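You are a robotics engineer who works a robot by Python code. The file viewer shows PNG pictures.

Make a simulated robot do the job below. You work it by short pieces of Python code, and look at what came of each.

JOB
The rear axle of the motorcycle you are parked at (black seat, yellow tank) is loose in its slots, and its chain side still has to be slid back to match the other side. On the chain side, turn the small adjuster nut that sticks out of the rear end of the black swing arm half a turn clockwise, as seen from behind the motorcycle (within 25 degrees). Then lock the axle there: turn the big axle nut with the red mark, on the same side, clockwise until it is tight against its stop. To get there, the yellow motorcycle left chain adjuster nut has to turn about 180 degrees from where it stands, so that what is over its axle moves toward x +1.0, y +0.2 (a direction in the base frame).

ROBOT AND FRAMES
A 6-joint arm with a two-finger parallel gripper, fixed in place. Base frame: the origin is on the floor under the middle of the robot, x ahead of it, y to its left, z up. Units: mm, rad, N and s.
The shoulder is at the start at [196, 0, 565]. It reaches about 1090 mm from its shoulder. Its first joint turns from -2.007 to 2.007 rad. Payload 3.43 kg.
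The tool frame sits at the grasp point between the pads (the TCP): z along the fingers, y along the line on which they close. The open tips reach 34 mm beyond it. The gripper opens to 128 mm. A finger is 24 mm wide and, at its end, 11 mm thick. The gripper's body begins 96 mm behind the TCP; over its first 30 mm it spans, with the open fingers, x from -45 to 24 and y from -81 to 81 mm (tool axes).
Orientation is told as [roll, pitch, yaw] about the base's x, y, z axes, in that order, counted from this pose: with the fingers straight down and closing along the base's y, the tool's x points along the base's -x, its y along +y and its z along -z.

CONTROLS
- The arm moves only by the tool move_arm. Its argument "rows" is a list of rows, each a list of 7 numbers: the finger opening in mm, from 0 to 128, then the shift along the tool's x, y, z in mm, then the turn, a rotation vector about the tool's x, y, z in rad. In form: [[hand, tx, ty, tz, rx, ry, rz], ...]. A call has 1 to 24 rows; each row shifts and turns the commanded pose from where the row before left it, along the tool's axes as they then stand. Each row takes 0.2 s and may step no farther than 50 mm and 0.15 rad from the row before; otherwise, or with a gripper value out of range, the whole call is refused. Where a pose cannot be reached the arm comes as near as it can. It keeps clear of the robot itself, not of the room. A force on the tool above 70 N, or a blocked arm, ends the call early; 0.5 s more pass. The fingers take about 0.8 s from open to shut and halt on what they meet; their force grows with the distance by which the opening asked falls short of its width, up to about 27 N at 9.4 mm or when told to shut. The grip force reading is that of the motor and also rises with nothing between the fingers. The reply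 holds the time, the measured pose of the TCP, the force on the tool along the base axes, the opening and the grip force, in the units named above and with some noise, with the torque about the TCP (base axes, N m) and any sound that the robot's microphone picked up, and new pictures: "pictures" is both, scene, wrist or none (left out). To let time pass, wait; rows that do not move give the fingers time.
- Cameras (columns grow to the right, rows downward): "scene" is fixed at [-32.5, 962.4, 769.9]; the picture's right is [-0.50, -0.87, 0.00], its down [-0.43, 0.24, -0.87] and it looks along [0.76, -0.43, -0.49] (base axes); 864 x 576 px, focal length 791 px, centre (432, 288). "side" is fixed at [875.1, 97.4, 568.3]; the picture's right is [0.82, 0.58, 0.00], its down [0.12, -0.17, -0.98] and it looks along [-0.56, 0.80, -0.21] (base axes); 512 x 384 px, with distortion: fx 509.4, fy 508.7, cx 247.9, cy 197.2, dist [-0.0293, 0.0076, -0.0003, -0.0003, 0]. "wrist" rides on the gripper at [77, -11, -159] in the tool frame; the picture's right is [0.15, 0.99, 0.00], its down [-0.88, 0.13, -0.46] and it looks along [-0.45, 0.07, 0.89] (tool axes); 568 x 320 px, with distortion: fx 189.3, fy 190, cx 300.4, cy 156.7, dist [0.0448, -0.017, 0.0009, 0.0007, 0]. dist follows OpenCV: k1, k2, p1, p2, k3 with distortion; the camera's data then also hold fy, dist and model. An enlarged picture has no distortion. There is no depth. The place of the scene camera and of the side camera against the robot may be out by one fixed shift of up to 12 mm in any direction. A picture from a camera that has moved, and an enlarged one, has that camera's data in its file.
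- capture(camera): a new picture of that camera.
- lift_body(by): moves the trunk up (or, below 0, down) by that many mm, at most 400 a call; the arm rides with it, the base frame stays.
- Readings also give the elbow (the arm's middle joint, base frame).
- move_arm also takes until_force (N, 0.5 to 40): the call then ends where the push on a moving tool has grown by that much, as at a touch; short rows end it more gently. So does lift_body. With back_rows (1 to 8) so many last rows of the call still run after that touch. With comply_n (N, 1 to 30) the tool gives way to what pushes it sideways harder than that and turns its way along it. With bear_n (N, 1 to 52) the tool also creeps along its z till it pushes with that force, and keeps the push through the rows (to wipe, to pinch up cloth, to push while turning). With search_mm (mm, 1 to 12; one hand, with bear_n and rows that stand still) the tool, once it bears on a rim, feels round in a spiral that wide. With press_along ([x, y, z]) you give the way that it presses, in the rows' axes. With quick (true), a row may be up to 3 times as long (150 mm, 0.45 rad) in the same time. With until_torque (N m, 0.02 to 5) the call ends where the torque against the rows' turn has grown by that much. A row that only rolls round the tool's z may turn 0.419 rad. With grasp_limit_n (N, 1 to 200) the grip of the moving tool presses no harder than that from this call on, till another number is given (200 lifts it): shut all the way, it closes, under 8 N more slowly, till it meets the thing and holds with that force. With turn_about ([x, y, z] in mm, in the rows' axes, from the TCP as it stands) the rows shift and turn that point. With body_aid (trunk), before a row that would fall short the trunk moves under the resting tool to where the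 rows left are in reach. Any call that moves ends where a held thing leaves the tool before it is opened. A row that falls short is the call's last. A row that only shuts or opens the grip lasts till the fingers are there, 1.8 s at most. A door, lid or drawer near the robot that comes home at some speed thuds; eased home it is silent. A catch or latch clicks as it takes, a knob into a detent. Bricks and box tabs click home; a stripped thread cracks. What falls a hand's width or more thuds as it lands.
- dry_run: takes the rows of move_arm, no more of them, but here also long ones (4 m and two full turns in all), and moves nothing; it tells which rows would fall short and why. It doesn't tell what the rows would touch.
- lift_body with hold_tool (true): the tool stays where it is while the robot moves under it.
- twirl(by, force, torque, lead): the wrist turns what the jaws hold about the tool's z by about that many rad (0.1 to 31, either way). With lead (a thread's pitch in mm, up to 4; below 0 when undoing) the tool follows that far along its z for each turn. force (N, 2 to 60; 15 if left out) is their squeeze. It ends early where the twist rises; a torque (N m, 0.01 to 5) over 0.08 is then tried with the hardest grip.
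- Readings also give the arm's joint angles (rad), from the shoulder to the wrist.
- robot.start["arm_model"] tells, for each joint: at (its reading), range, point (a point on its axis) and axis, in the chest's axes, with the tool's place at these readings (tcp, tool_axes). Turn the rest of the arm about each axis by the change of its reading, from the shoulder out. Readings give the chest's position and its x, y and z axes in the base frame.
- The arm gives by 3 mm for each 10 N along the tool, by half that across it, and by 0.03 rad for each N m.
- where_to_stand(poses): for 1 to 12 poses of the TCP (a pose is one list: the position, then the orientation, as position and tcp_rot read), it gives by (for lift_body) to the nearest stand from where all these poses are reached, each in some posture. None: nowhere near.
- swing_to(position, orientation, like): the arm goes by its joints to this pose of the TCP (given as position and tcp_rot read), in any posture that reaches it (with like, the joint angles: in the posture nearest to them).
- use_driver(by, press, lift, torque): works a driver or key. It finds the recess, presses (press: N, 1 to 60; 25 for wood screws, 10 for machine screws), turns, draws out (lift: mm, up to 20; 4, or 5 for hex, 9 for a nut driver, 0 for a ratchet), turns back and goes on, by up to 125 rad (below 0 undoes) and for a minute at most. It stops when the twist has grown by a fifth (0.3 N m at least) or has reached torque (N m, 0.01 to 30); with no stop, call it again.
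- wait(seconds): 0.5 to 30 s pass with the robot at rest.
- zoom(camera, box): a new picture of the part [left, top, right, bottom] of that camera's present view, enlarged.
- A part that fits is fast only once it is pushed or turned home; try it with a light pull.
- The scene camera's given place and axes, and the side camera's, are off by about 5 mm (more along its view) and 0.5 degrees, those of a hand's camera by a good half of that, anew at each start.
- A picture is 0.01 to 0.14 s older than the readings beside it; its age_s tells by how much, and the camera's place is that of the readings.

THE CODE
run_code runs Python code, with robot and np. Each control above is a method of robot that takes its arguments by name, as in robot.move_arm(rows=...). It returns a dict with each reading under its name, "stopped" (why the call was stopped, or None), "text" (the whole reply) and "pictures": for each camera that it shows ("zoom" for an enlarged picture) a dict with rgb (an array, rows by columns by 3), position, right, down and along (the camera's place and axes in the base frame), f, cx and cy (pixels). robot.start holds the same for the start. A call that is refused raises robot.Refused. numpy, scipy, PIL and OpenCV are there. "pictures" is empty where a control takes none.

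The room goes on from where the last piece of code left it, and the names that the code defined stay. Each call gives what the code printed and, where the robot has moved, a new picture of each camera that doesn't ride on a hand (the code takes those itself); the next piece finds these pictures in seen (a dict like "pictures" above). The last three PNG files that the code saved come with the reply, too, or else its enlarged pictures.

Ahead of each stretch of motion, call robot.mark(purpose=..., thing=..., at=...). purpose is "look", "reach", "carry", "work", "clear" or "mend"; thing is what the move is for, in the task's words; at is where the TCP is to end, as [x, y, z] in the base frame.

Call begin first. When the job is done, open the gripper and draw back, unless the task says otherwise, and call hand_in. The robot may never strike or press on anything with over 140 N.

Request:
begin()

```text
The code runs in /workdir/runs/start0.
clock: 0.0
position: [484.7, 439.9, 536.2]
tcp_rot: [0.0, 0.0, 0.001]
wrist_force: [0.2, 0.8, -0.6]
ft_torque: [-0.01, -0.03, 0.0]
width: 127.9
grip_force: 0.1
joint angles: [-0.99, 0.246, 0.0, 1.847, 0.0, 1.047, 0.99]
elbow: [274.1, 119.4, 964.6]
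trunk travel left (down, up): [-80.0, 710.0]
chest position: [196.0, 0.3, 565.0]
chest axes: [[1.0, 0.0, -0.0001], [0.0, 1.0, -0.0001], [0.0001, 0.0001, 1.0]]
at 0 s; pictures: scene, side
```

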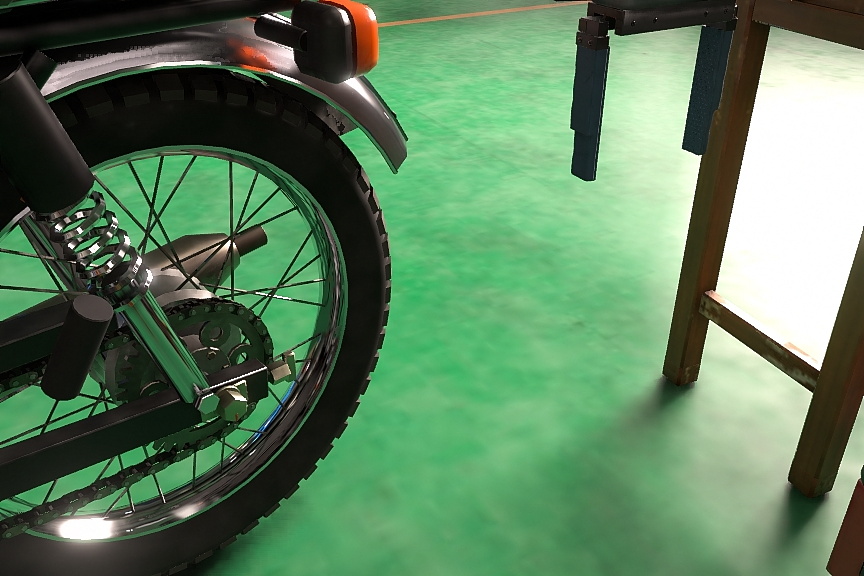

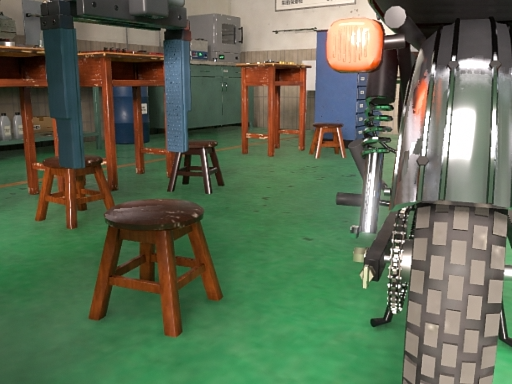

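```python
from PIL import Image
import json
print(robot.start.keys())
print(robot.start["arm_model"])
for k,v in robot.start["pictures"].items():
    print(k,{a:b for a,b in v.items() if a!='rgb'})
z1=robot.zoom(camera="scene",box=[180,335,324,431])
z2=robot.zoom(camera="side",box=[325,235,411,299])
for z in (z1,z2):
    print({a:b for a,b in z["pictures"]["zoom"].items() if a!='rgb'}, z["pictures"]["zoom"]["rgb"].shape)
w=robot.capture(camera="wrist")
print({a:b for a,b in w["pictures"]["wrist"].items() if a!='rgb'})
Image.fromarray(z1["pictures"]["zoom"]["rgb"]).save("z1.png")
Image.fromarray(z2["pictures"]["zoom"]["rgb"]).save("z2.png")
Image.fromarray(w["pictures"]["wrist"]["rgb"]).save("w.png")
```

```text
dict_keys(['stopped', 'text', 'clock', 'position', 'tcp_rot', 'wrist_force', 'ft_torque', 'width', 'grip_force', 'joint angles', 'elbow', 'trunk travel left (down, up)', 'chest position', 'chest axes', 'pictures', 'arm_model'])
{'at': [-0.9889, 0.24679, 0.0, 1.84708, 0.0, 1.0479, 0.9889], 'range': [[-1.95477, 1.95477], [-0.31416, 2.70526], [0.0, 0.0], [0.03491, 2.56563], [-2.86234, 2.86234], [-2.00713, 2.00713], [-3.00197, 3.00197]], 'point': [[0.0, 0.0, -99.9], [0.0, -0.1, 0.1], [16.9, 25.6, 122.3], [78.2, 118.9, 397.4], [153.4, 233.3, 365.8], [289.4, 440.0, 223.2], [289.4, 440.0, 153.2]], 'axis': [[0.0001, 0.0001, -1.0], [-0.8355, 0.5496, 0.0], [0.0, 0.0, 0.0], [-0.8355, 0.5496, 0.0], [0.4761, 0.7238, -0.4994], [-0.8355, 0.5495, -0.0001], [0.0001, 0.0, -1.0]], 'slides': [False, False, False, False, False, False, False], 'tcp': [289.4, 440.0, -27.8], 'tool_axes': [[-1.0, -0.0001, -0.0001], [-0.0001, 1.0, 0.0], [0.0001, 0.0, -1.0]]}
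scene {'position': array([-32.5, 962.4, 769.9]), 'right': array([-0.4961, -0.8683,  0.    ]), 'down': array([-0.4277,  0.2444, -0.8703]), 'along': array([ 0.7556, -0.4317, -0.4926]), 'f': 791.3, 'cx': 432.0, 'cy': 288.0, 'age_s': 0.099}
wrist {'position': array([408.9, 428.4, 696.1]), 'right': array([-1.451e-01,  9.894e-01, -8.000e-04]), 'down': array([0.8809, 0.1295, 0.4554]), 'along': array([ 0.4506,  0.0653, -0.8903]), 'f': 189.3, 'cx': 300.4, 'cy': 156.7, 'fy': 190.0, 'dist': array([ 0.0448, -0.017 ,  0.0009,  0.0007,  0.    ]), 'model': 'radial', 'age_s': 0.106}
side {'position': array([875.1,  97.4, 568.3]), 'right': array([0.8163, 0.5776, 0.    ]), 'down': array([ 0.1233, -0.1743, -0.9769]), 'along': array([-0.5643,  0.7975, -0.2135]), 'f': 509.4, 'cx': 247.9, 'cy': 197.2, 'fy': 508.7, 'dist': array([-0.0293,  0.0076, -0.0003, -0.0003,  0.    ]), 'model': 'radial', 'age_s': 0.107}
{'position': array([-32.5, 962.4, 769.9]), 'right': array([-0.4961, -0.8683,  0.    ]), 'down': array([-0.4277,  0.2444, -0.8703]), 'along': array([ 0.7556, -0.4317, -0.4926]), 'f': 4747.6, 'cx': 1512.0, 'cy': -282.0, 'age_s': 0.099} (576, 864, 3)
{'position': array([875.1,  97.4, 568.3]), 'right': array([0.8163, 0.5776, 0.    ]), 'down': array([ 0.1233, -0.1743, -0.9769]), 'along': array([-0.5643,  0.7975, -0.2135]), 'f': 3007.1, 'cx': -455.5, 'cy': -222.2, 'age_s': 0.107} (384, 512, 3)
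{'position': array([408.9, 428.4, 696.1]), 'right': array([-1.451e-01,  9.894e-01, -8.000e-04]), 'down': array([0.8809, 0.1295, 0.4554]), 'along': array([ 0.4506,  0.0653, -0.8903]), 'f': 189.3, 'cx': 300.4, 'cy': 156.7, 'fy': 190.0, 'dist': array([ 0.0448, -0.017 ,  0.0009,  0.0007,  0.    ]), 'model': 'radial', 'age_s': 0.106}
at 0 s; pictures: z1.png, z2.png, w.png
```

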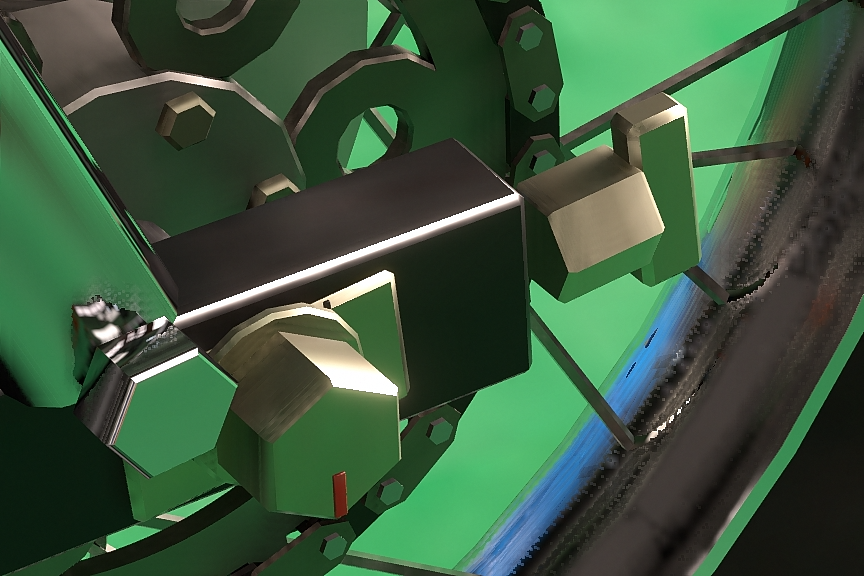

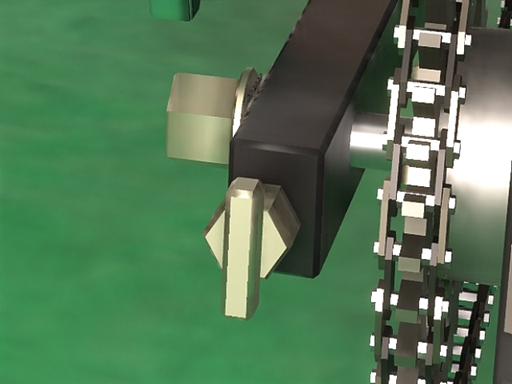

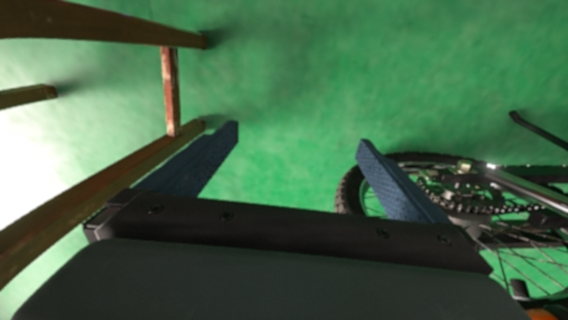

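```python
Z1=z1["pictures"]["zoom"];Z2=z2["pictures"]["zoom"]
def ray(c,u,v):
    x=(u-c['cx'])/c['f']; y=(v-c['cy'])/c.get('fy',c['f'])
    if c.get('dist') is not None:
        import cv2
        K=np.array([[c['f'],0,c['cx']],[0,c.get('fy',c['f']),c['cy']],[0,0,1]])
        x,y=cv2.undistortPoints(np.array([[[u,v]]],float),K,np.array(c['dist'],float))[0,0]
    d=np.array(c['right'])*x+np.array(c['down'])*y+np.array(c['along'])
    return np.array(c['position'],float),d/np.linalg.norm(d)
def tri(*obs):
    A=np.zeros((3,3));b=np.zeros(3);rs=[ray(*o) for o in obs]
    for p,d in rs:
        M=np.eye(3)-np.outer(d,d);A+=M;b+=M@p
    X=np.linalg.solve(A,b)
    return X,[float(np.linalg.norm(np.cross(X-p,d))) for p,d in rs]
def proj(c,X):
    X=np.array(X,float)-c['position']
    x=X@c['right']/(X@c['along']);y=X@c['down']/(X@c['along'])
    if c.get('dist') is not None:
        k1,k2,p1,p2,k3=c['dist'];r2=x*x+y*y;s=1+k1*r2+k2*r2*r2+k3*r2**3
        x,y=x*s+2*p1*x*y+p2*(r2+2*x*x),y*s+p1*(r2+2*y*y)+2*p2*x*y
    return np.array([c['cx']+c['f']*x,c['cy']+c.get('fy',c['f'])*y]).T
print("wing top",tri((Z1,652,108),(Z2,245,184)))
print("arm top-left rear corner",tri((Z1,522,197),(Z2,233,143)))
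print("arm top-right rear corner",tri((Z1,455,138),(Z2,323,150)))
print("axle nut face",tri((Z1,330,452),(Z2,168,118)))
a=robot.zoom(camera="scene",box=[0,180,432,468])["pictures"]["zoom"]
b=robot.zoom(camera="side",box=[300,170,512,329])["pictures"]["zoom"]
c=robot.zoom(camera="wrist",box=[400,120,542,200])["pictures"]["zoom"]
for n,p in zip("abc",(a,b,c)): Image.fromarray(p["rgb"]).save(n+".png")
```

```text
wing top (array([615.72466573, 758.34882872, 317.70987213]), [0.8921828986067906, 0.8921828986069612])
arm top-left rear corner (array([601.40077737, 786.02250713, 317.60640613]), [1.2628304043803178, 1.262830404380377])
arm top-right rear corner (array([622.74464807, 790.4618178 , 318.477364  ]), [0.7340480717054494, 0.7340480717054267])
axle nut face (array([565.88215067, 830.12823583, 305.70080315]), [2.362101230990654, 2.362101230990605])
at 0 s; pictures: a.png, b.png, c.png
```

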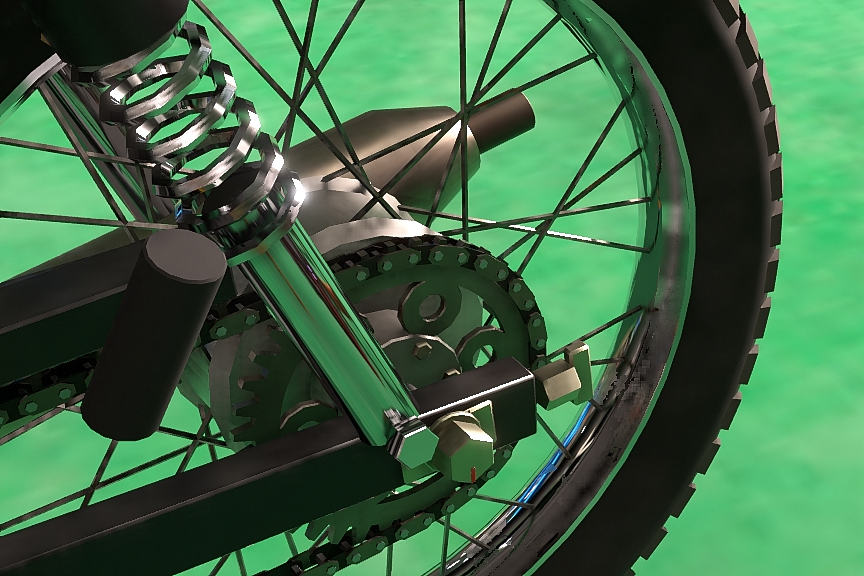

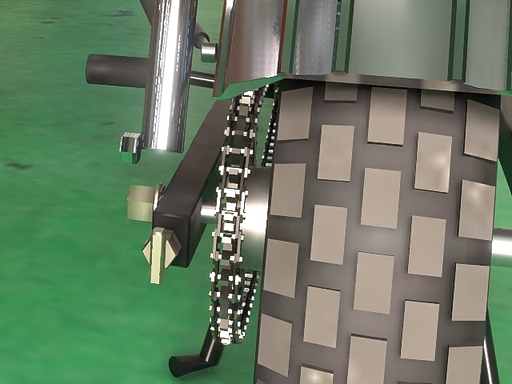

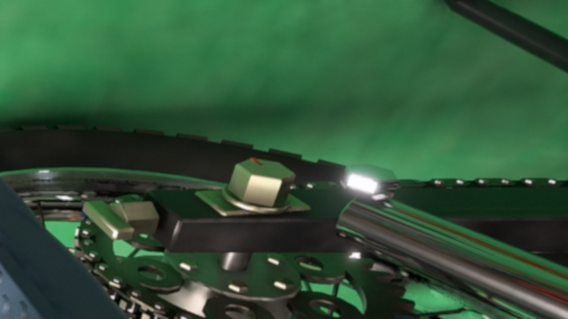

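```python
from PIL import ImageDraw
A_=a;B_=b;C_=c
def grid(p,box,scale,name,step=20,pts=None,lines=None):
    im=Image.fromarray(p["rgb"]).crop(box).resize((int((box[2]-box[0])*scale),int((box[3]-box[1])*scale)),Image.BICUBIC)
    d=ImageDraw.Draw(im)
    T=lambda u,v:((u+0.5-box[0])*scale,(v+0.5-box[1])*scale)
    for u in range((box[0]//step+1)*step,box[2],step):
        x=T(u,0)[0];d.line([x,0,x,8],fill=(255,255,0));d.text((x+2,8),str(u),fill=(255,255,0))
    for v in range((box[1]//step+1)*step,box[3],step):
        y=T(0,v)[1];d.line([0,y,8,y],fill=(255,255,0));d.text((10,y-4),str(v),fill=(255,255,0))
    for u in range((box[0]//step+1)*step,box[2],step):
        for v in range((box[1]//step+1)*step,box[3],step):
            x,y=T(u,v);d.ellipse([x-1,y-1,x+1,y+1],fill=(255,255,0))
    if pts is not None:
        for q in pts:
            x,y=T(*q);d.ellipse([x-3,y-3,x+3,y+3],outline=(255,0,255))
    if lines is not None:
        for q,r in lines:
            d.line([*T(*q),*T(*r)],fill=(255,0,255))
    im.save(name)
grid(Z1,(430,70,730,390),3,"a.png")
grid(Z2,(150,50,350,330),4,"b.png")
grid(Z1,(60,250,440,540),3,"c.png")
```

```text
at 0 s; pictures: a.png, b.png, c.png
```

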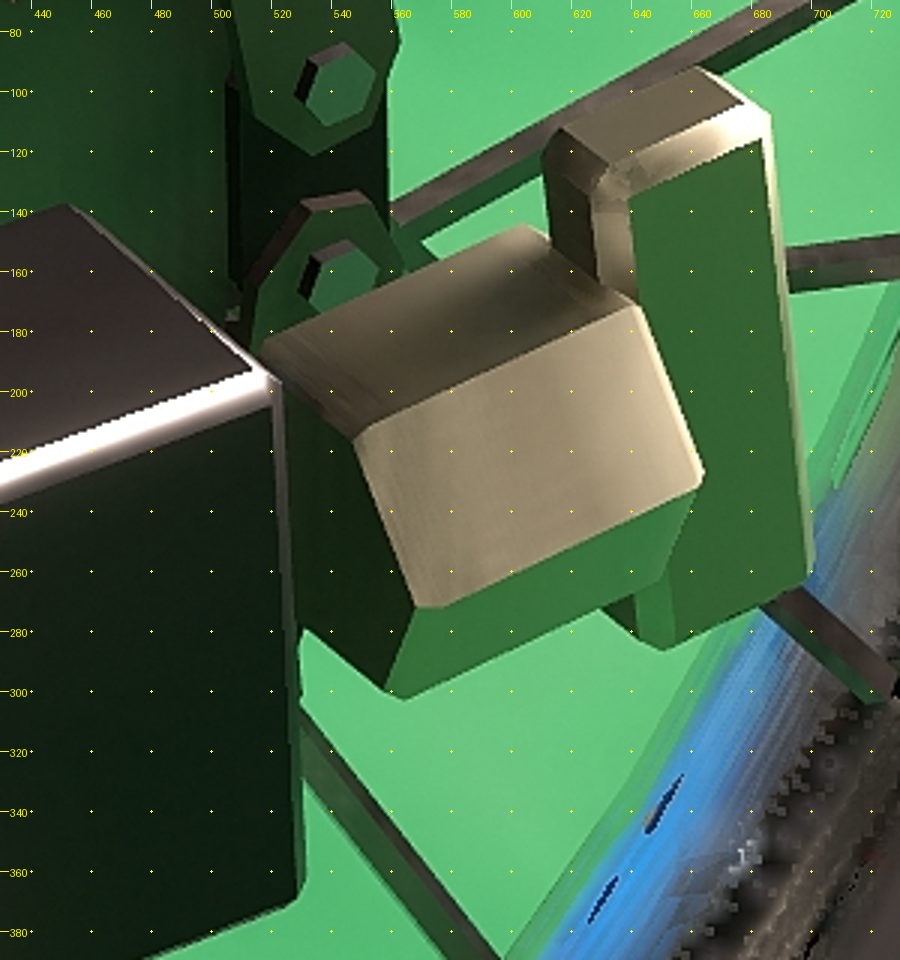

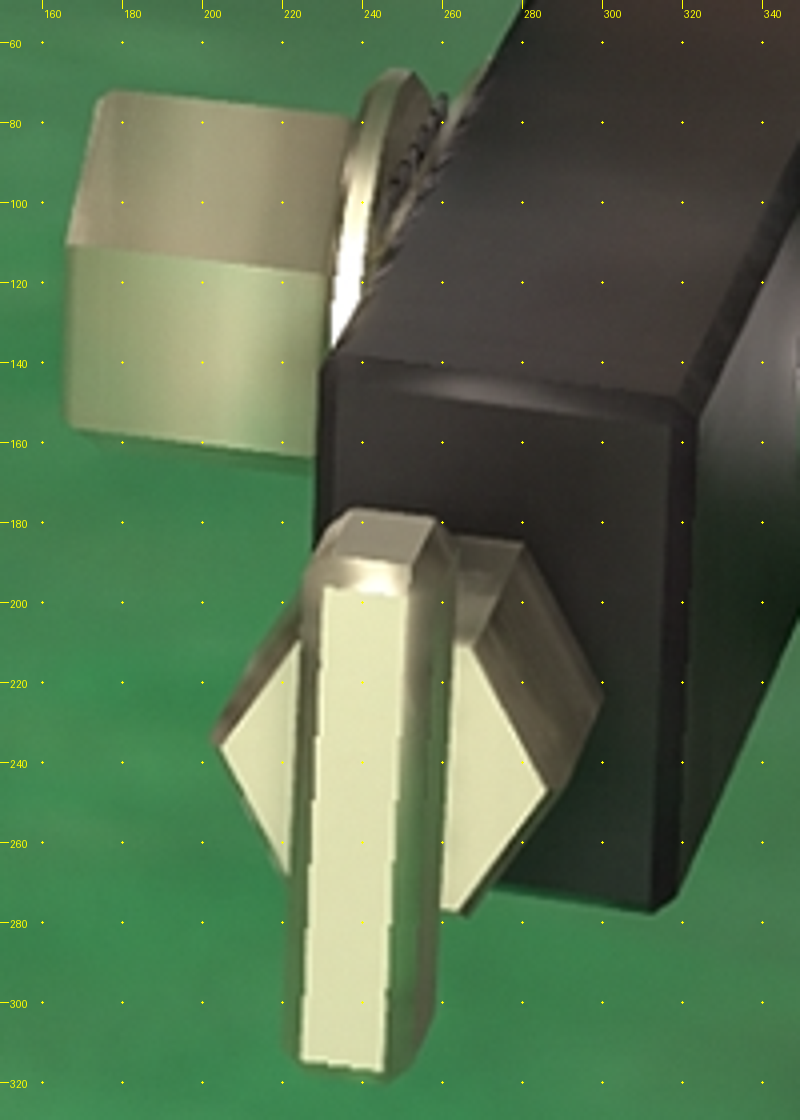

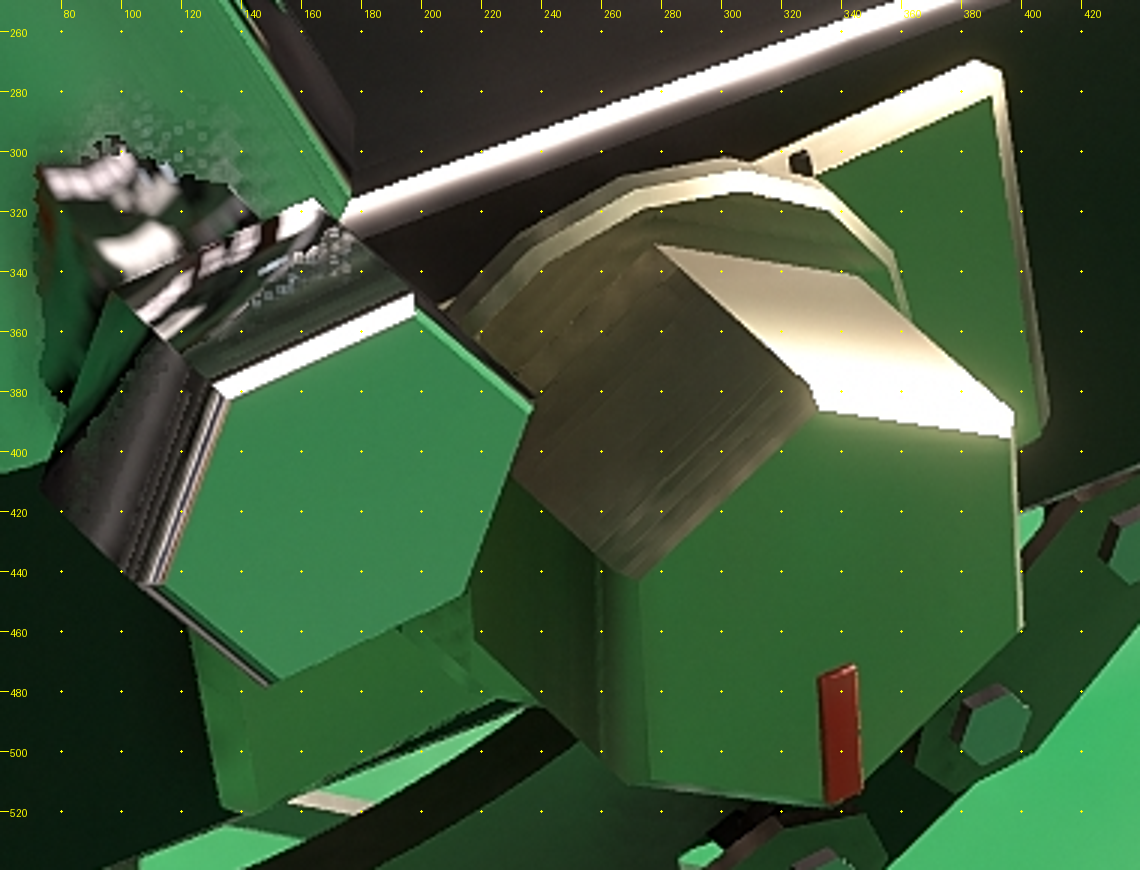

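```python
from scipy.optimize import least_squares
from scipy.spatial.transform import Rotation as Rot
def frame(h,p=0,r=0):
    M=Rot.from_euler('ZXY',[h,p,r]).as_matrix()
    return M[:,0],M[:,1],M[:,2]  # right, fwd, up
adj=[(Z1,180,0,664,229),(Z1,120,0,642,171),(Z1,60,0,605,144),(Z1,240,0,651,261),(Z1,180,1,569,273),(Z1,120,1,547,215),(Z1,60,1,516,185),(Z1,240,1,560,303),
(Z2,180,0,203,236),(Z2,0,0,287,247),(Z2,60,0,267,209),(Z2,300,0,264,278),(Z2,60,1,280,185),(Z2,0,1,300,224)]
# axle: angle from forward toward up
axl=[(Z1,90,0,331,384),(Z1,150,0,397,393),(Z1,210,0,400,460),(Z1,270,0,338,518),(Z1,330,0,272,511),(Z1,30,0,269,442),(Z1,90,1,278,331),(Z1,150,1,346,342),(Z1,330,1,217,462),
(Z2,90,0,175,72),(Z2,150,0,166,110),(Z2,210,0,166,156),(Z2,90,1,237,79),(Z2,150,1,231,118)]
def res(x,free=True):
    h,p,r=x[:3]
    if not free:p=r=0
    R,F,U=frame(h,p,r);O=x[3:6];Rh,Lh,a0=x[6:9];N=x[9:12];Rn,Ln,b0=x[12:15];s=x[15:18]
    out=[]
    for c,a,k,u,v in adj:
        a=np.radians(a)+a0;X=O+Rh*(np.cos(a)*R+np.sin(a)*U)+k*Lh*F
        out+=list(proj(c,X+(s if c is Z2 else -s))-[u,v])
    for c,a,k,u,v in axl:
        a=np.radians(a)+b0;X=N+Rn*(np.cos(a)*F+np.sin(a)*U)+k*Ln*R
        out+=list(proj(c,X+(s if c is Z2 else -s))-[u,v])
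    return np.r_[out,s*0.3]
x0=np.r_[0.2,0,0,615,765,302,10,16,0,566,830,305,13,16,0,0,0,0]
np.set_printoptions(precision=3,suppress=True,linewidth=150)
for fr in (True,False):
    s=least_squares(res,x0,args=(fr,));print(s.x,np.sqrt(np.mean(s.fun**2)))
xs=s.x
R,F,U=frame(xs[0]);O=xs[3:6];N=xs[9:12]
def bike(X): return np.array([R,F,U])@(np.array(X)-O)
print("N",bike(N))
for nm,o in dict(wing_top_rear=((Z1,670,98),(Z2,241,189)),wing_top_front=((Z1,626,118),(Z2,247,177)),wing_bot_rear_left=((Z1,700,260),(Z2,222,312)),armTL=((Z1,522,197),(Z2,231,141)),armTR=((Z1,453,137),(Z2,323,150))).items():
    X,e=tri(*o);print(nm,X,bike(X),e)
print(proj(C_,N),proj(C_,O))
```

```text
[  0.211  -0.006  -0.019 612.711 765.846 301.376  10.522  18.04   -0.011 565.72  831.049 306.029  12.992  16.599   0.091  -0.179   0.286  -2.074] 0.9785587507076873
[     0.211  10542.35  -12453.038    612.179    766.38     301.427     10.513     18.043      0.005    565.033    831.524    306.355     12.943
     16.71       0.09       0.025      0.591     -2.488] 1.0694143169646486
N [-32.431  73.585   4.928]
wing_top_rear [616.446 754.646 317.861] [  1.71  -12.368  16.435] [1.1488566190478289, 1.148856619047741]
wing_top_front [614.392 763.265 317.926] [ 1.51  -3.51  16.499] [1.1338359646079008, 1.1338359646080514]
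wing_bot_rear_left [613.548 753.431 285.858] [ -1.379 -12.948 -15.569] [0.8869798103918073, 0.8869798103919144]
armTL [600.811 786.167 317.995] [-6.964 21.732 16.568] [1.2916281715412683, 1.2916281715411926]
armTR [622.806 790.65  318.556] [15.482 21.501 17.129] [0.9085145340822411, 0.9085145340823676]
[261.176 167.903] [113.521 217.864]
at 0 s; pictures: none, as the robot has not moved
```

```python
def onplane(c,u,v,axis,val):
    p,d=ray(c,u,v);n=[R,F,U][axis]
    t=(val-(p-O)@n)/(d@n);return bike(p+t*d)
for u,v in [(380,240),(262,240),(491,240),(330,235),(430,240)]:
    print("tyre",u,v,onplane(B_,u,v,1,-215))
print("chain rear",onplane(B_,228,235,1,-15),onplane(B_,212,235,1,-15),onplane(B_,245,235,1,-15))
S=robot.start["pictures"]["scene"];D=robot.start["pictures"]["side"]
for nm,o in dict(signal=((S,365,38),(D,355,45)),peg_end=((A_,185,255),(B_,88,68)),shocknut=((Z1,174,415),(B_,121,148)),fender_tip=((S,395,172),(D,392,208)),
   finL=((S,584,178),(D,177,151)),finR=((S,694,152),(D,71,167))).items():
    X,e=tri(*o);print(nm,X,bike(X),e)
def floor(c,u,v):
    p,d=ray(c,u,v);return p-d*p[2]/d[2]
print("table legs",floor(S,680,380),floor(S,810,488),"stool",floor(D,97,319),floor(D,172,336),floor(D,215,300))
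g1=robot.zoom(camera="scene",box=[520,0,808,192])["pictures"]["zoom"]
g2=robot.zoom(camera="side",box=[0,0,240,180])["pictures"]["zoom"]
grid(g1,(0,0,864,576),1.3,"a.png",step=50);grid(g2,(0,0,512,384),2,"b.png",step=40)
grid(C_,(60,140,420,290),3,"c.png",pts=[proj(C_,N),proj(C_,O),proj(C_,O-12.5*F+16.5*U),proj(C_,O-12.5*F-16.5*U),proj(C_,O-10.5*R),proj(C_,O-10.5*R+18*F)])
```

```text
tyre 380 240 [ 121.104 -215.      97.669]
tyre 262 240 [  76.947 -215.      91.174]
tyre 491 240 [ 159.761 -215.     103.355]
tyre 330 235 [ 102.641 -215.      97.064]
tyre 430 240 [ 138.844 -215.     100.278]
chain rear [ 41.903 -15.     20.353] [ 32.933 -15.     19.05 ] [ 51.332 -15.     21.723]
signal [629.946 653.079 614.622] [  -6.398 -114.507  313.195] [0.6861390692389429, 0.6861390692388443]
peg_end [525.917 909.998 418.138] [-54.213 158.519 116.712] [50.15824101192609, 50.15824101192619]
shocknut [548.107 855.796 334.899] [-43.887 100.867  33.472] [2.1768647419428144, 2.1768647419426435]
fender_tip [706.544 587.158 448.86 ] [  54.666 -195.031  147.433] [0.4634595677836075, 0.4634595677837563]
finL [493.149 501.966 499.113] [-171.853 -233.559  197.686] [1.1208477909641064, 1.12084779096377]
finR [490.256 367.327 499.833] [-202.928 -364.594  198.406] [2.5485068411541087, 2.5485068411540728]
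table legs [681.137  86.655   0.   ] [411.045 114.552   0.   ] stool [-110.186  837.305    0.   ] [103.906 881.595   0.   ] [  56.752 1099.209    0.   ]
at 0 s; pictures: a.png, b.png, c.png
```

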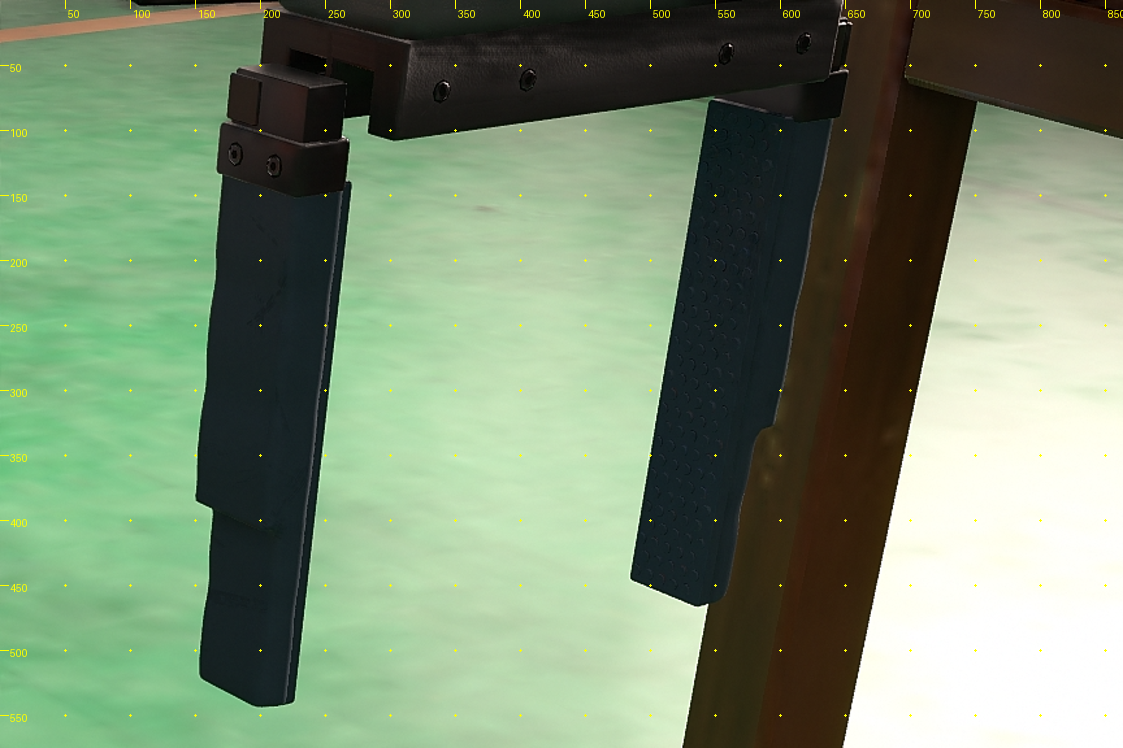

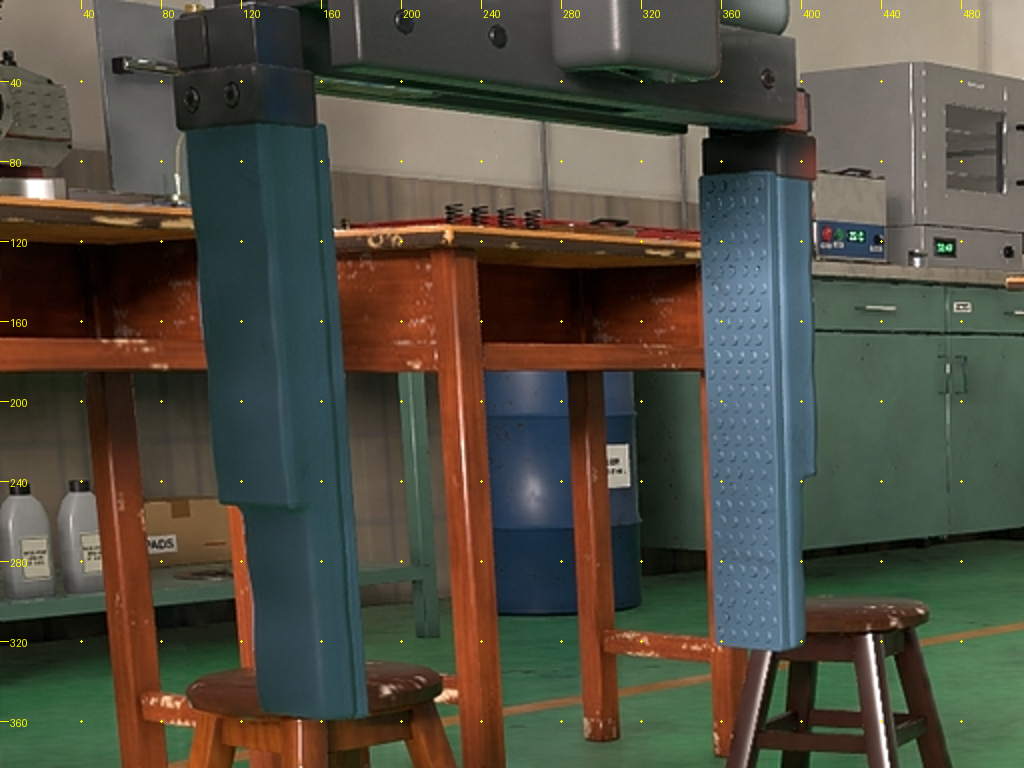

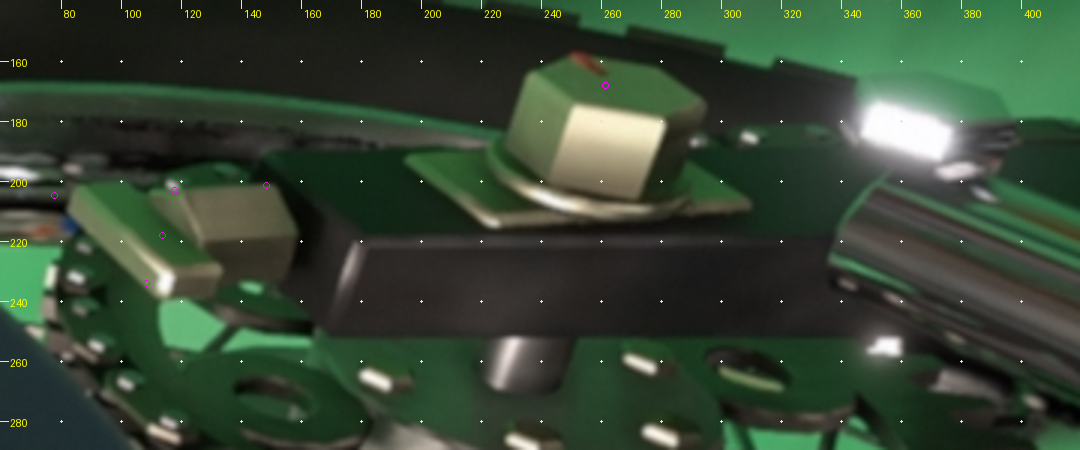

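```python
W0=w["pictures"]["wrist"]
e1=robot.zoom(camera="wrist",box=[320,140,568,320])["pictures"]["zoom"]
e2=robot.zoom(camera="side",box=[325,180,425,255])["pictures"]["zoom"]
e3=robot.zoom(camera="wrist",box=[0,0,284,300])["pictures"]["zoom"]
for n,p in zip("abc",(e1,e2,e3)):
    h_,w_=p["rgb"].shape[:2];print(w_,h_,p['f'],p['cx'],p['cy'])
    q=dict(p);q['rgb']=(255*(p['rgb']/255.)**0.6).astype(np.uint8)
    grid(q,(0,0,w_,h_),2,n+".png",step=40)
```

```text
568 319 337.4 28.5 29.5
512 384 2589.8 -392.3 88.1
568 319 189.8 399.9 170.0
at 0 s; pictures: a.png, b.png, c.png
```

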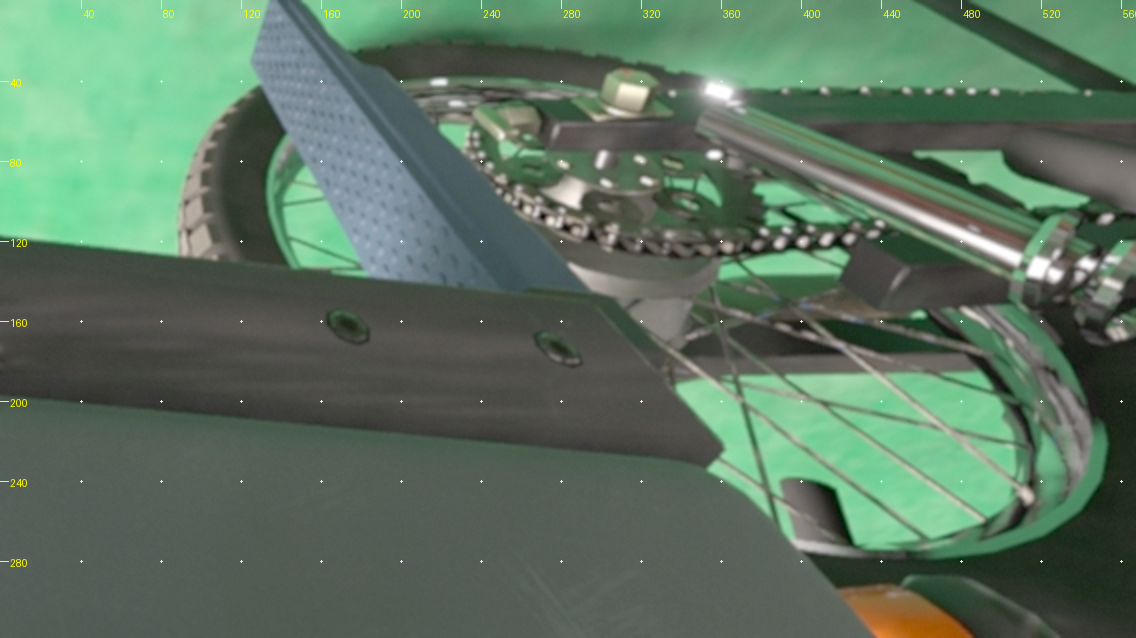

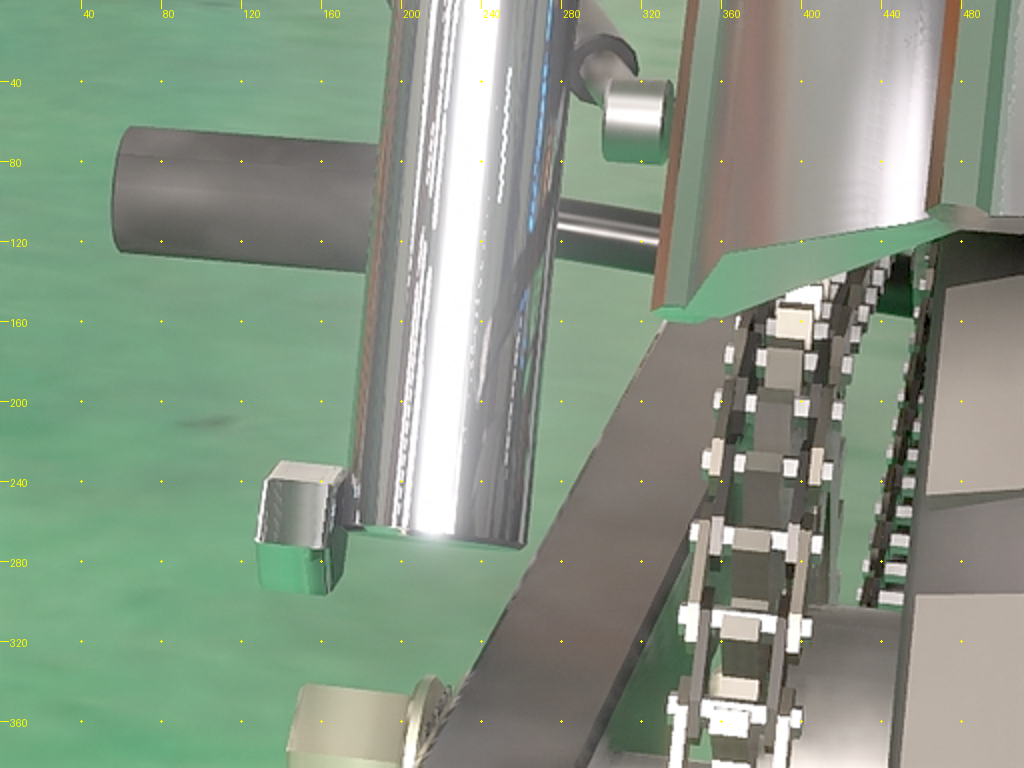

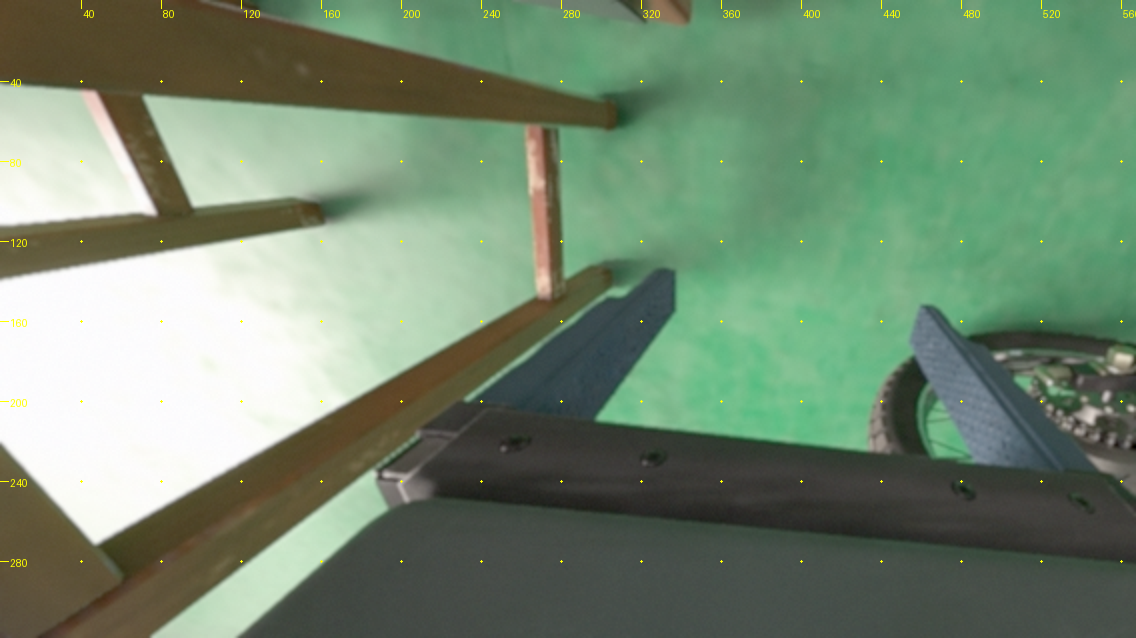

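```python
t1=robot.zoom(camera="scene",box=[600,360,864,576])["pictures"]["zoom"]
t2=robot.zoom(camera="wrist",box=[120,10,260,150])["pictures"]["zoom"]
for n,p in zip("abc",(t1,t2,W0)):
    h_,w_=p["rgb"].shape[:2];print(w_,h_,p['f'],p['cx'],p['cy'])
    q=dict(p);q['rgb']=(255*(p['rgb']/255.)**0.6).astype(np.uint8)
    grid(q,(0,0,w_,h_),1.4 if n=='a' else 2,n+".png",step=40)
```

```text
864 576 2110.1 -288.0 -192.0
568 319 441.4 535.6 334.4
568 320 189.3 300.4 156.7
at 0 s; pictures: a.png, b.png, c.png
```

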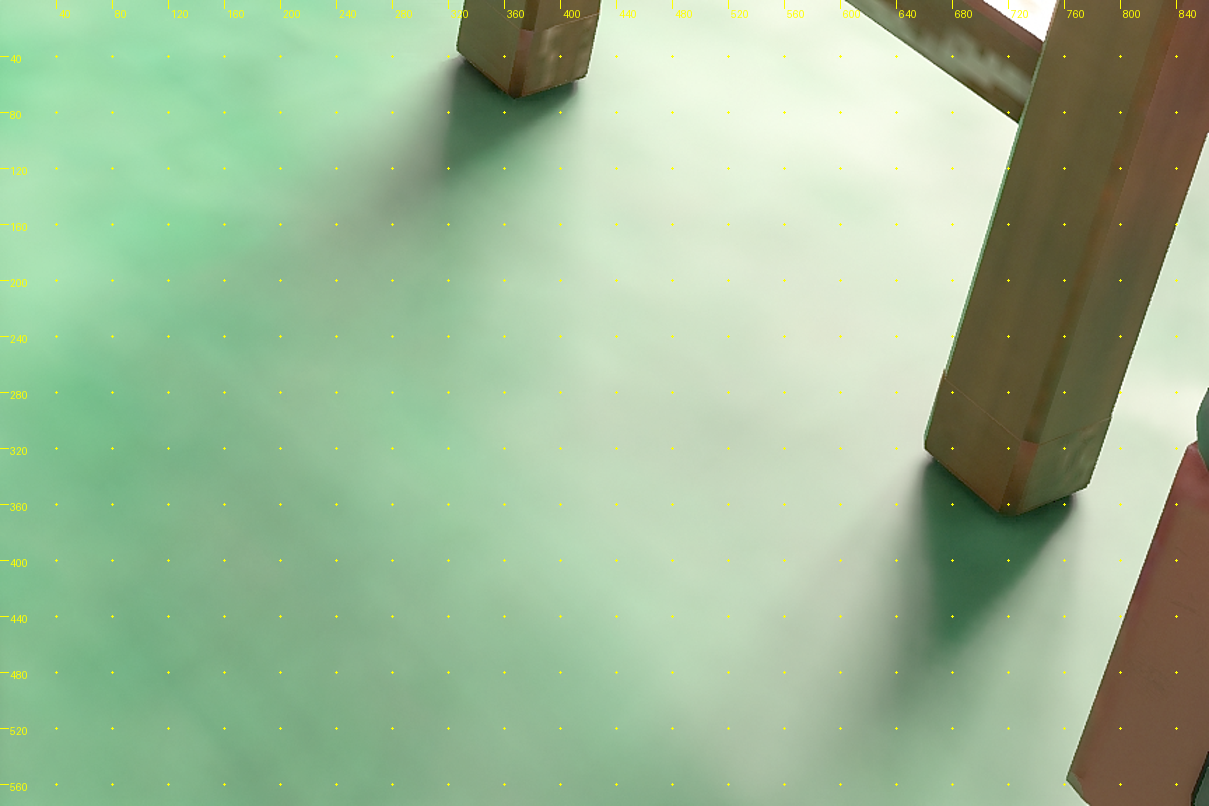

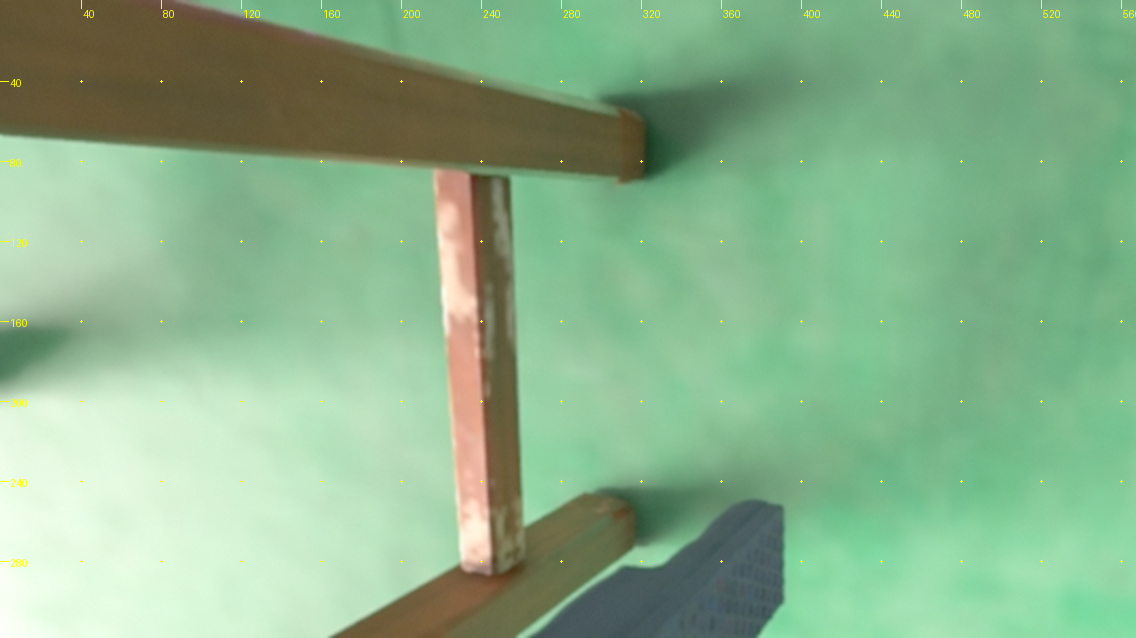

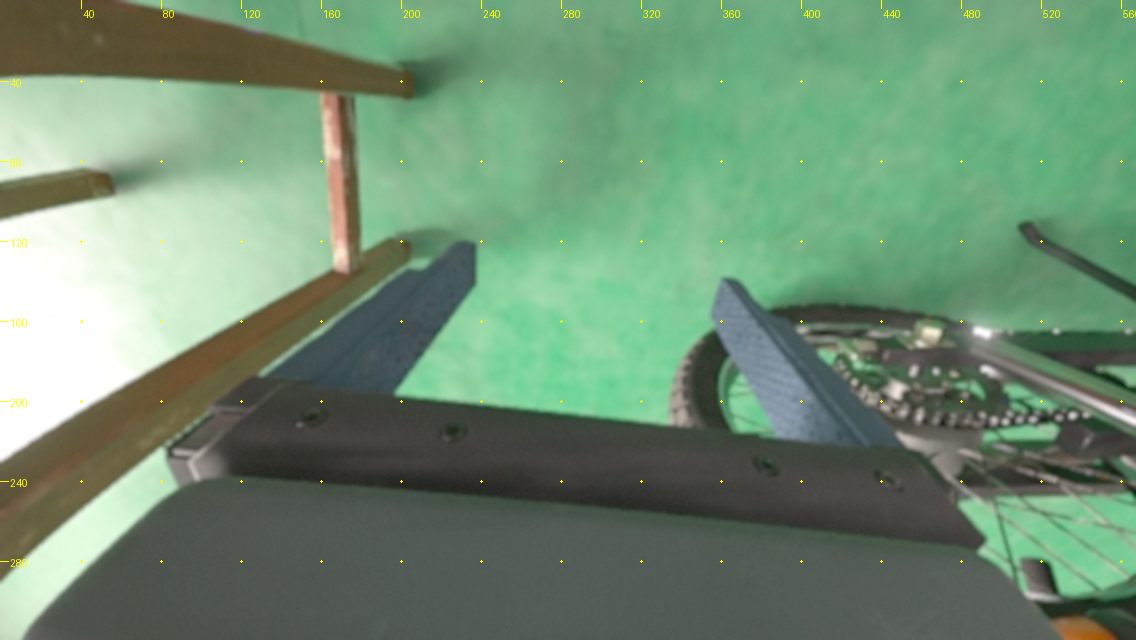

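```python
for uv in [(660,320),(718,368),(777,347),(326,36),(369,70),(419,54)]: print("foot",floor(t1,*uv))
for uv in [(321,58),(321,89)]: print("foot w",floor(t2,*uv))
def on_y(c,u,v,y):
    p,d=ray(c,u,v);return p+d*(y-p[1])/d[1]
print("leg edges",[on_y(W0,*uv,131) for uv in [(0,37),(100,39),(200,48),(60,0),(130,17),(200,34)]])
print("apron",on_y(S,770,27,100),on_y(S,863,48,115))
T0=np.array(robot.start["position"]);M0=np.diag([-1.,1,-1])
def on_tool(c,u,v,ax,val,T=T0,M=M0):
    p,d=ray(c,u,v);p=M.T@(p-T);d=M.T@d
    return p+d*(val-p[ax])/d[ax]
print("rail",[on_tool(W0,*uv,0,20) for uv in [(143,190),(100,236),(461,225),(492,271)]])
print("body",[on_tool(W0,*uv,0,22) for uv in [(100,239),(85,245),(11,319),(485,272),(500,282),(526,319)]])
# wheel: circles of tyre outline and rim from scene picture
for Rp in (60,70,80,90,100):
    out=[]
    for pts in ([(120,155),(175,146),(250,157),(300,184),(335,233),(348,290),(340,350),(310,408),(270,452),(200,503),(130,531),(60,540)],):
        P=np.array([onplane(S,u,v,0,Rp)[1:] for u,v in pts])
        r=least_squares(lambda x:np.linalg.norm(P-x[:2],axis=1)-x[2],[70,0,230]);out.append((r.x,np.std(r.fun)))
    print(Rp,out)
```

```text
foot [436.744 128.256   0.   ]
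foot [399.044 131.6     0.   ]
foot [393.918  92.769   0.   ]
foot [709.043  98.908   0.   ]
foot [669.939 101.435   0.   ]
foot [666.711  62.804   0.   ]
foot w [390.853 134.092   0.   ]
foot w [428.022 131.395   0.   ]
leg edges [array([429.735, 131.   , 480.553]), array([428.391, 131.   , 361.102]), array([426.547, 131.   ,  44.52 ]), array([388.758, 131.   , 403.956]), array([391.048, 131.   , 292.276]), array([391.065, 131.   ,  36.6  ])]
apron [636.136 100.    569.198] [500.051 115.    571.948]
rail [array([ 20.   , -67.202, -96.917]), array([  20.   ,  -64.082, -118.762]), array([ 20.   ,  69.547, -95.948]), array([  20.   ,   63.962, -117.343])]
body [array([  22.   ,  -61.38 , -121.174]), array([  22.   ,  -63.362, -123.388]), array([  22.   ,  -62.885, -142.033]), array([  22.   ,   58.159, -119.508]), array([  22.   ,   60.577, -122.516]), array([  22.   ,   58.633, -132.771])]
60 [(array([ 83.461,  32.325, 206.031]), np.float64(3.895083575612411))]
70 [(array([ 79.711,  25.607, 209.205]), np.float64(3.9550808843550707))]
80 [(array([ 75.961,  18.889, 212.378]), np.float64(4.01507819309764))]
90 [(array([ 72.211,  12.17 , 215.552]), np.float64(4.07507550184024))]
100 [(array([ 68.461,   5.452, 218.726]), np.float64(4.135072810582818))]
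at 0 s; pictures: none, as the robot has not moved
```

```python
t3=robot.zoom(camera="side",box=[205,55,345,160])["pictures"]["zoom"]
grid(t3,(0,0,512,384),2,"a.png",step=40)
t4=robot.zoom(camera="scene",box=[690,0,864,116])["pictures"]["zoom"]
q=dict(t4);q['rgb']=(255*(t4['rgb']/255.)**0.6).astype(np.uint8)
grid(q,(0,0,864,576),1,"b.png",step=40)
print(floor(W0,56,92))
AM=robot.start["arm_model"];q0=np.array(AM['at']);CH=np.array(robot.start["chest position"])
def fk(q,chest=None):
    chest=CH if chest is None else chest
    Rm=np.eye(3);t=np.zeros(3);pts=[]
    for i in range(7):
        a=np.array(AM['axis'][i]);p=np.array(AM['point'][i]);pts.append(Rm@p+t+chest)
        if np.linalg.norm(a)<.5: continue
        Ri=Rot.from_rotvec(a/np.linalg.norm(a)*(q[i]-q0[i])).as_matrix()
        t=t+Rm@(p-Ri@p);Rm=Rm@Ri
    return Rm@np.array(AM['tcp'])+t+chest,Rm@M0,pts
lo=np.array(AM['range'])[:,0];hi=np.array(AM['range'])[:,1];idx=[0,1,3,4,5,6]
def ik(P,M,seed,chest=None):
    def f(x):
        q=np.zeros(7);q[idx]=x;p,m,_=fk(q,chest)
        return np.r_[p-P,300*Rot.from_matrix(m.T@M).as_rotvec()]
    s=least_squares(f,np.clip(np.array(seed)[idx],lo[idx]+1e-3,hi[idx]-1e-3),bounds=(lo[idx],hi[idx]))
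    q=np.zeros(7);q[idx]=s.x;return q,np.linalg.norm(s.fun)
def rv(a,t): return Rot.from_rotvec(np.array(a)*t).as_matrix()
def Mof(rpy): return Rot.from_euler('xyz',rpy).as_matrix()@M0
def rpy(M): return Rot.from_matrix(M@M0.T).as_euler('xyz')
Mb=np.array([-R,U,F]).T   # from behind, camera left
Wc=O-6.5*F
def segd(p,a,b):
    t=np.clip((p-a)@(b-a)/((b-a)@(b-a)),0,1);return np.linalg.norm(p-a-t*(b-a))
def clear(q,chest=None):
    pts=fk(q,chest)[2]
    return min(segd(np.array([392,134,z]),pts[1],pts[3]) for z in range(300,700,10)),min(segd(np.array([380,148,z]),pts[1],pts[3]) for z in range(640,720,10))
for al in (0,10,35,45):
    for e in (0,45,-45):
        M=rv(F,np.radians(e))@rv(U,-np.radians(al))@Mb;P=Wc-29*M[:,2]
        q,er=ik(P,M,[-.9,1.3,0,1.4,-1,-1,1]);print(al,e,q,round(er,1),np.array(clear(q)))
```

```text
[ 635.865 -390.992    0.   ]
0 0 [-0.795  1.317  0.     1.247 -1.065 -1.265  2.068] 0.0 [46.384 46.741]
0 45 [-0.795  1.317  0.     1.247 -1.065 -1.265  2.854] 0.0 [46.383 46.739]
0 -45 [-0.795  1.317  0.     1.247 -1.065 -1.265  1.283] 0.0 [46.383 46.743]
10 0 [-0.843  1.259  0.     1.402 -0.825 -1.23   1.917] 0.0 [57.479 45.655]
10 45 [-0.83   1.204  0.     1.408 -0.955 -1.109  2.777] 0.0 [54.335 37.418]
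10 -45 [-0.83   1.35   0.     1.296 -0.845 -1.358  1.159] 0.0 [54.451 58.136]
35 0 [-1.019  1.194  0.     1.595 -0.162 -1.222  1.626] 0.0 [96.906 80.037]
35 45 [-0.965  1.001  0.     1.614 -0.538 -0.674  2.543] 0.0 [84.905 67.06 ]
35 -45 [-0.965  1.488  0.     1.256 -0.326 -1.613  1.021] 0.0 [ 84.913 102.943]
45 0 [-1.102  1.193  0.     1.599  0.112 -1.223  1.532] 0.0 [114.58  98.25]
45 45 [-1.03   0.955  0.     1.622 -0.252 -0.491  2.341] 0.0 [99.229 81.73 ]
45 -45 [-1.03   1.557  0.     1.173 -0.119 -1.686  1.01 ] 0.0 [ 99.253 123.862]
at 0 s; pictures: a.png, b.png
```

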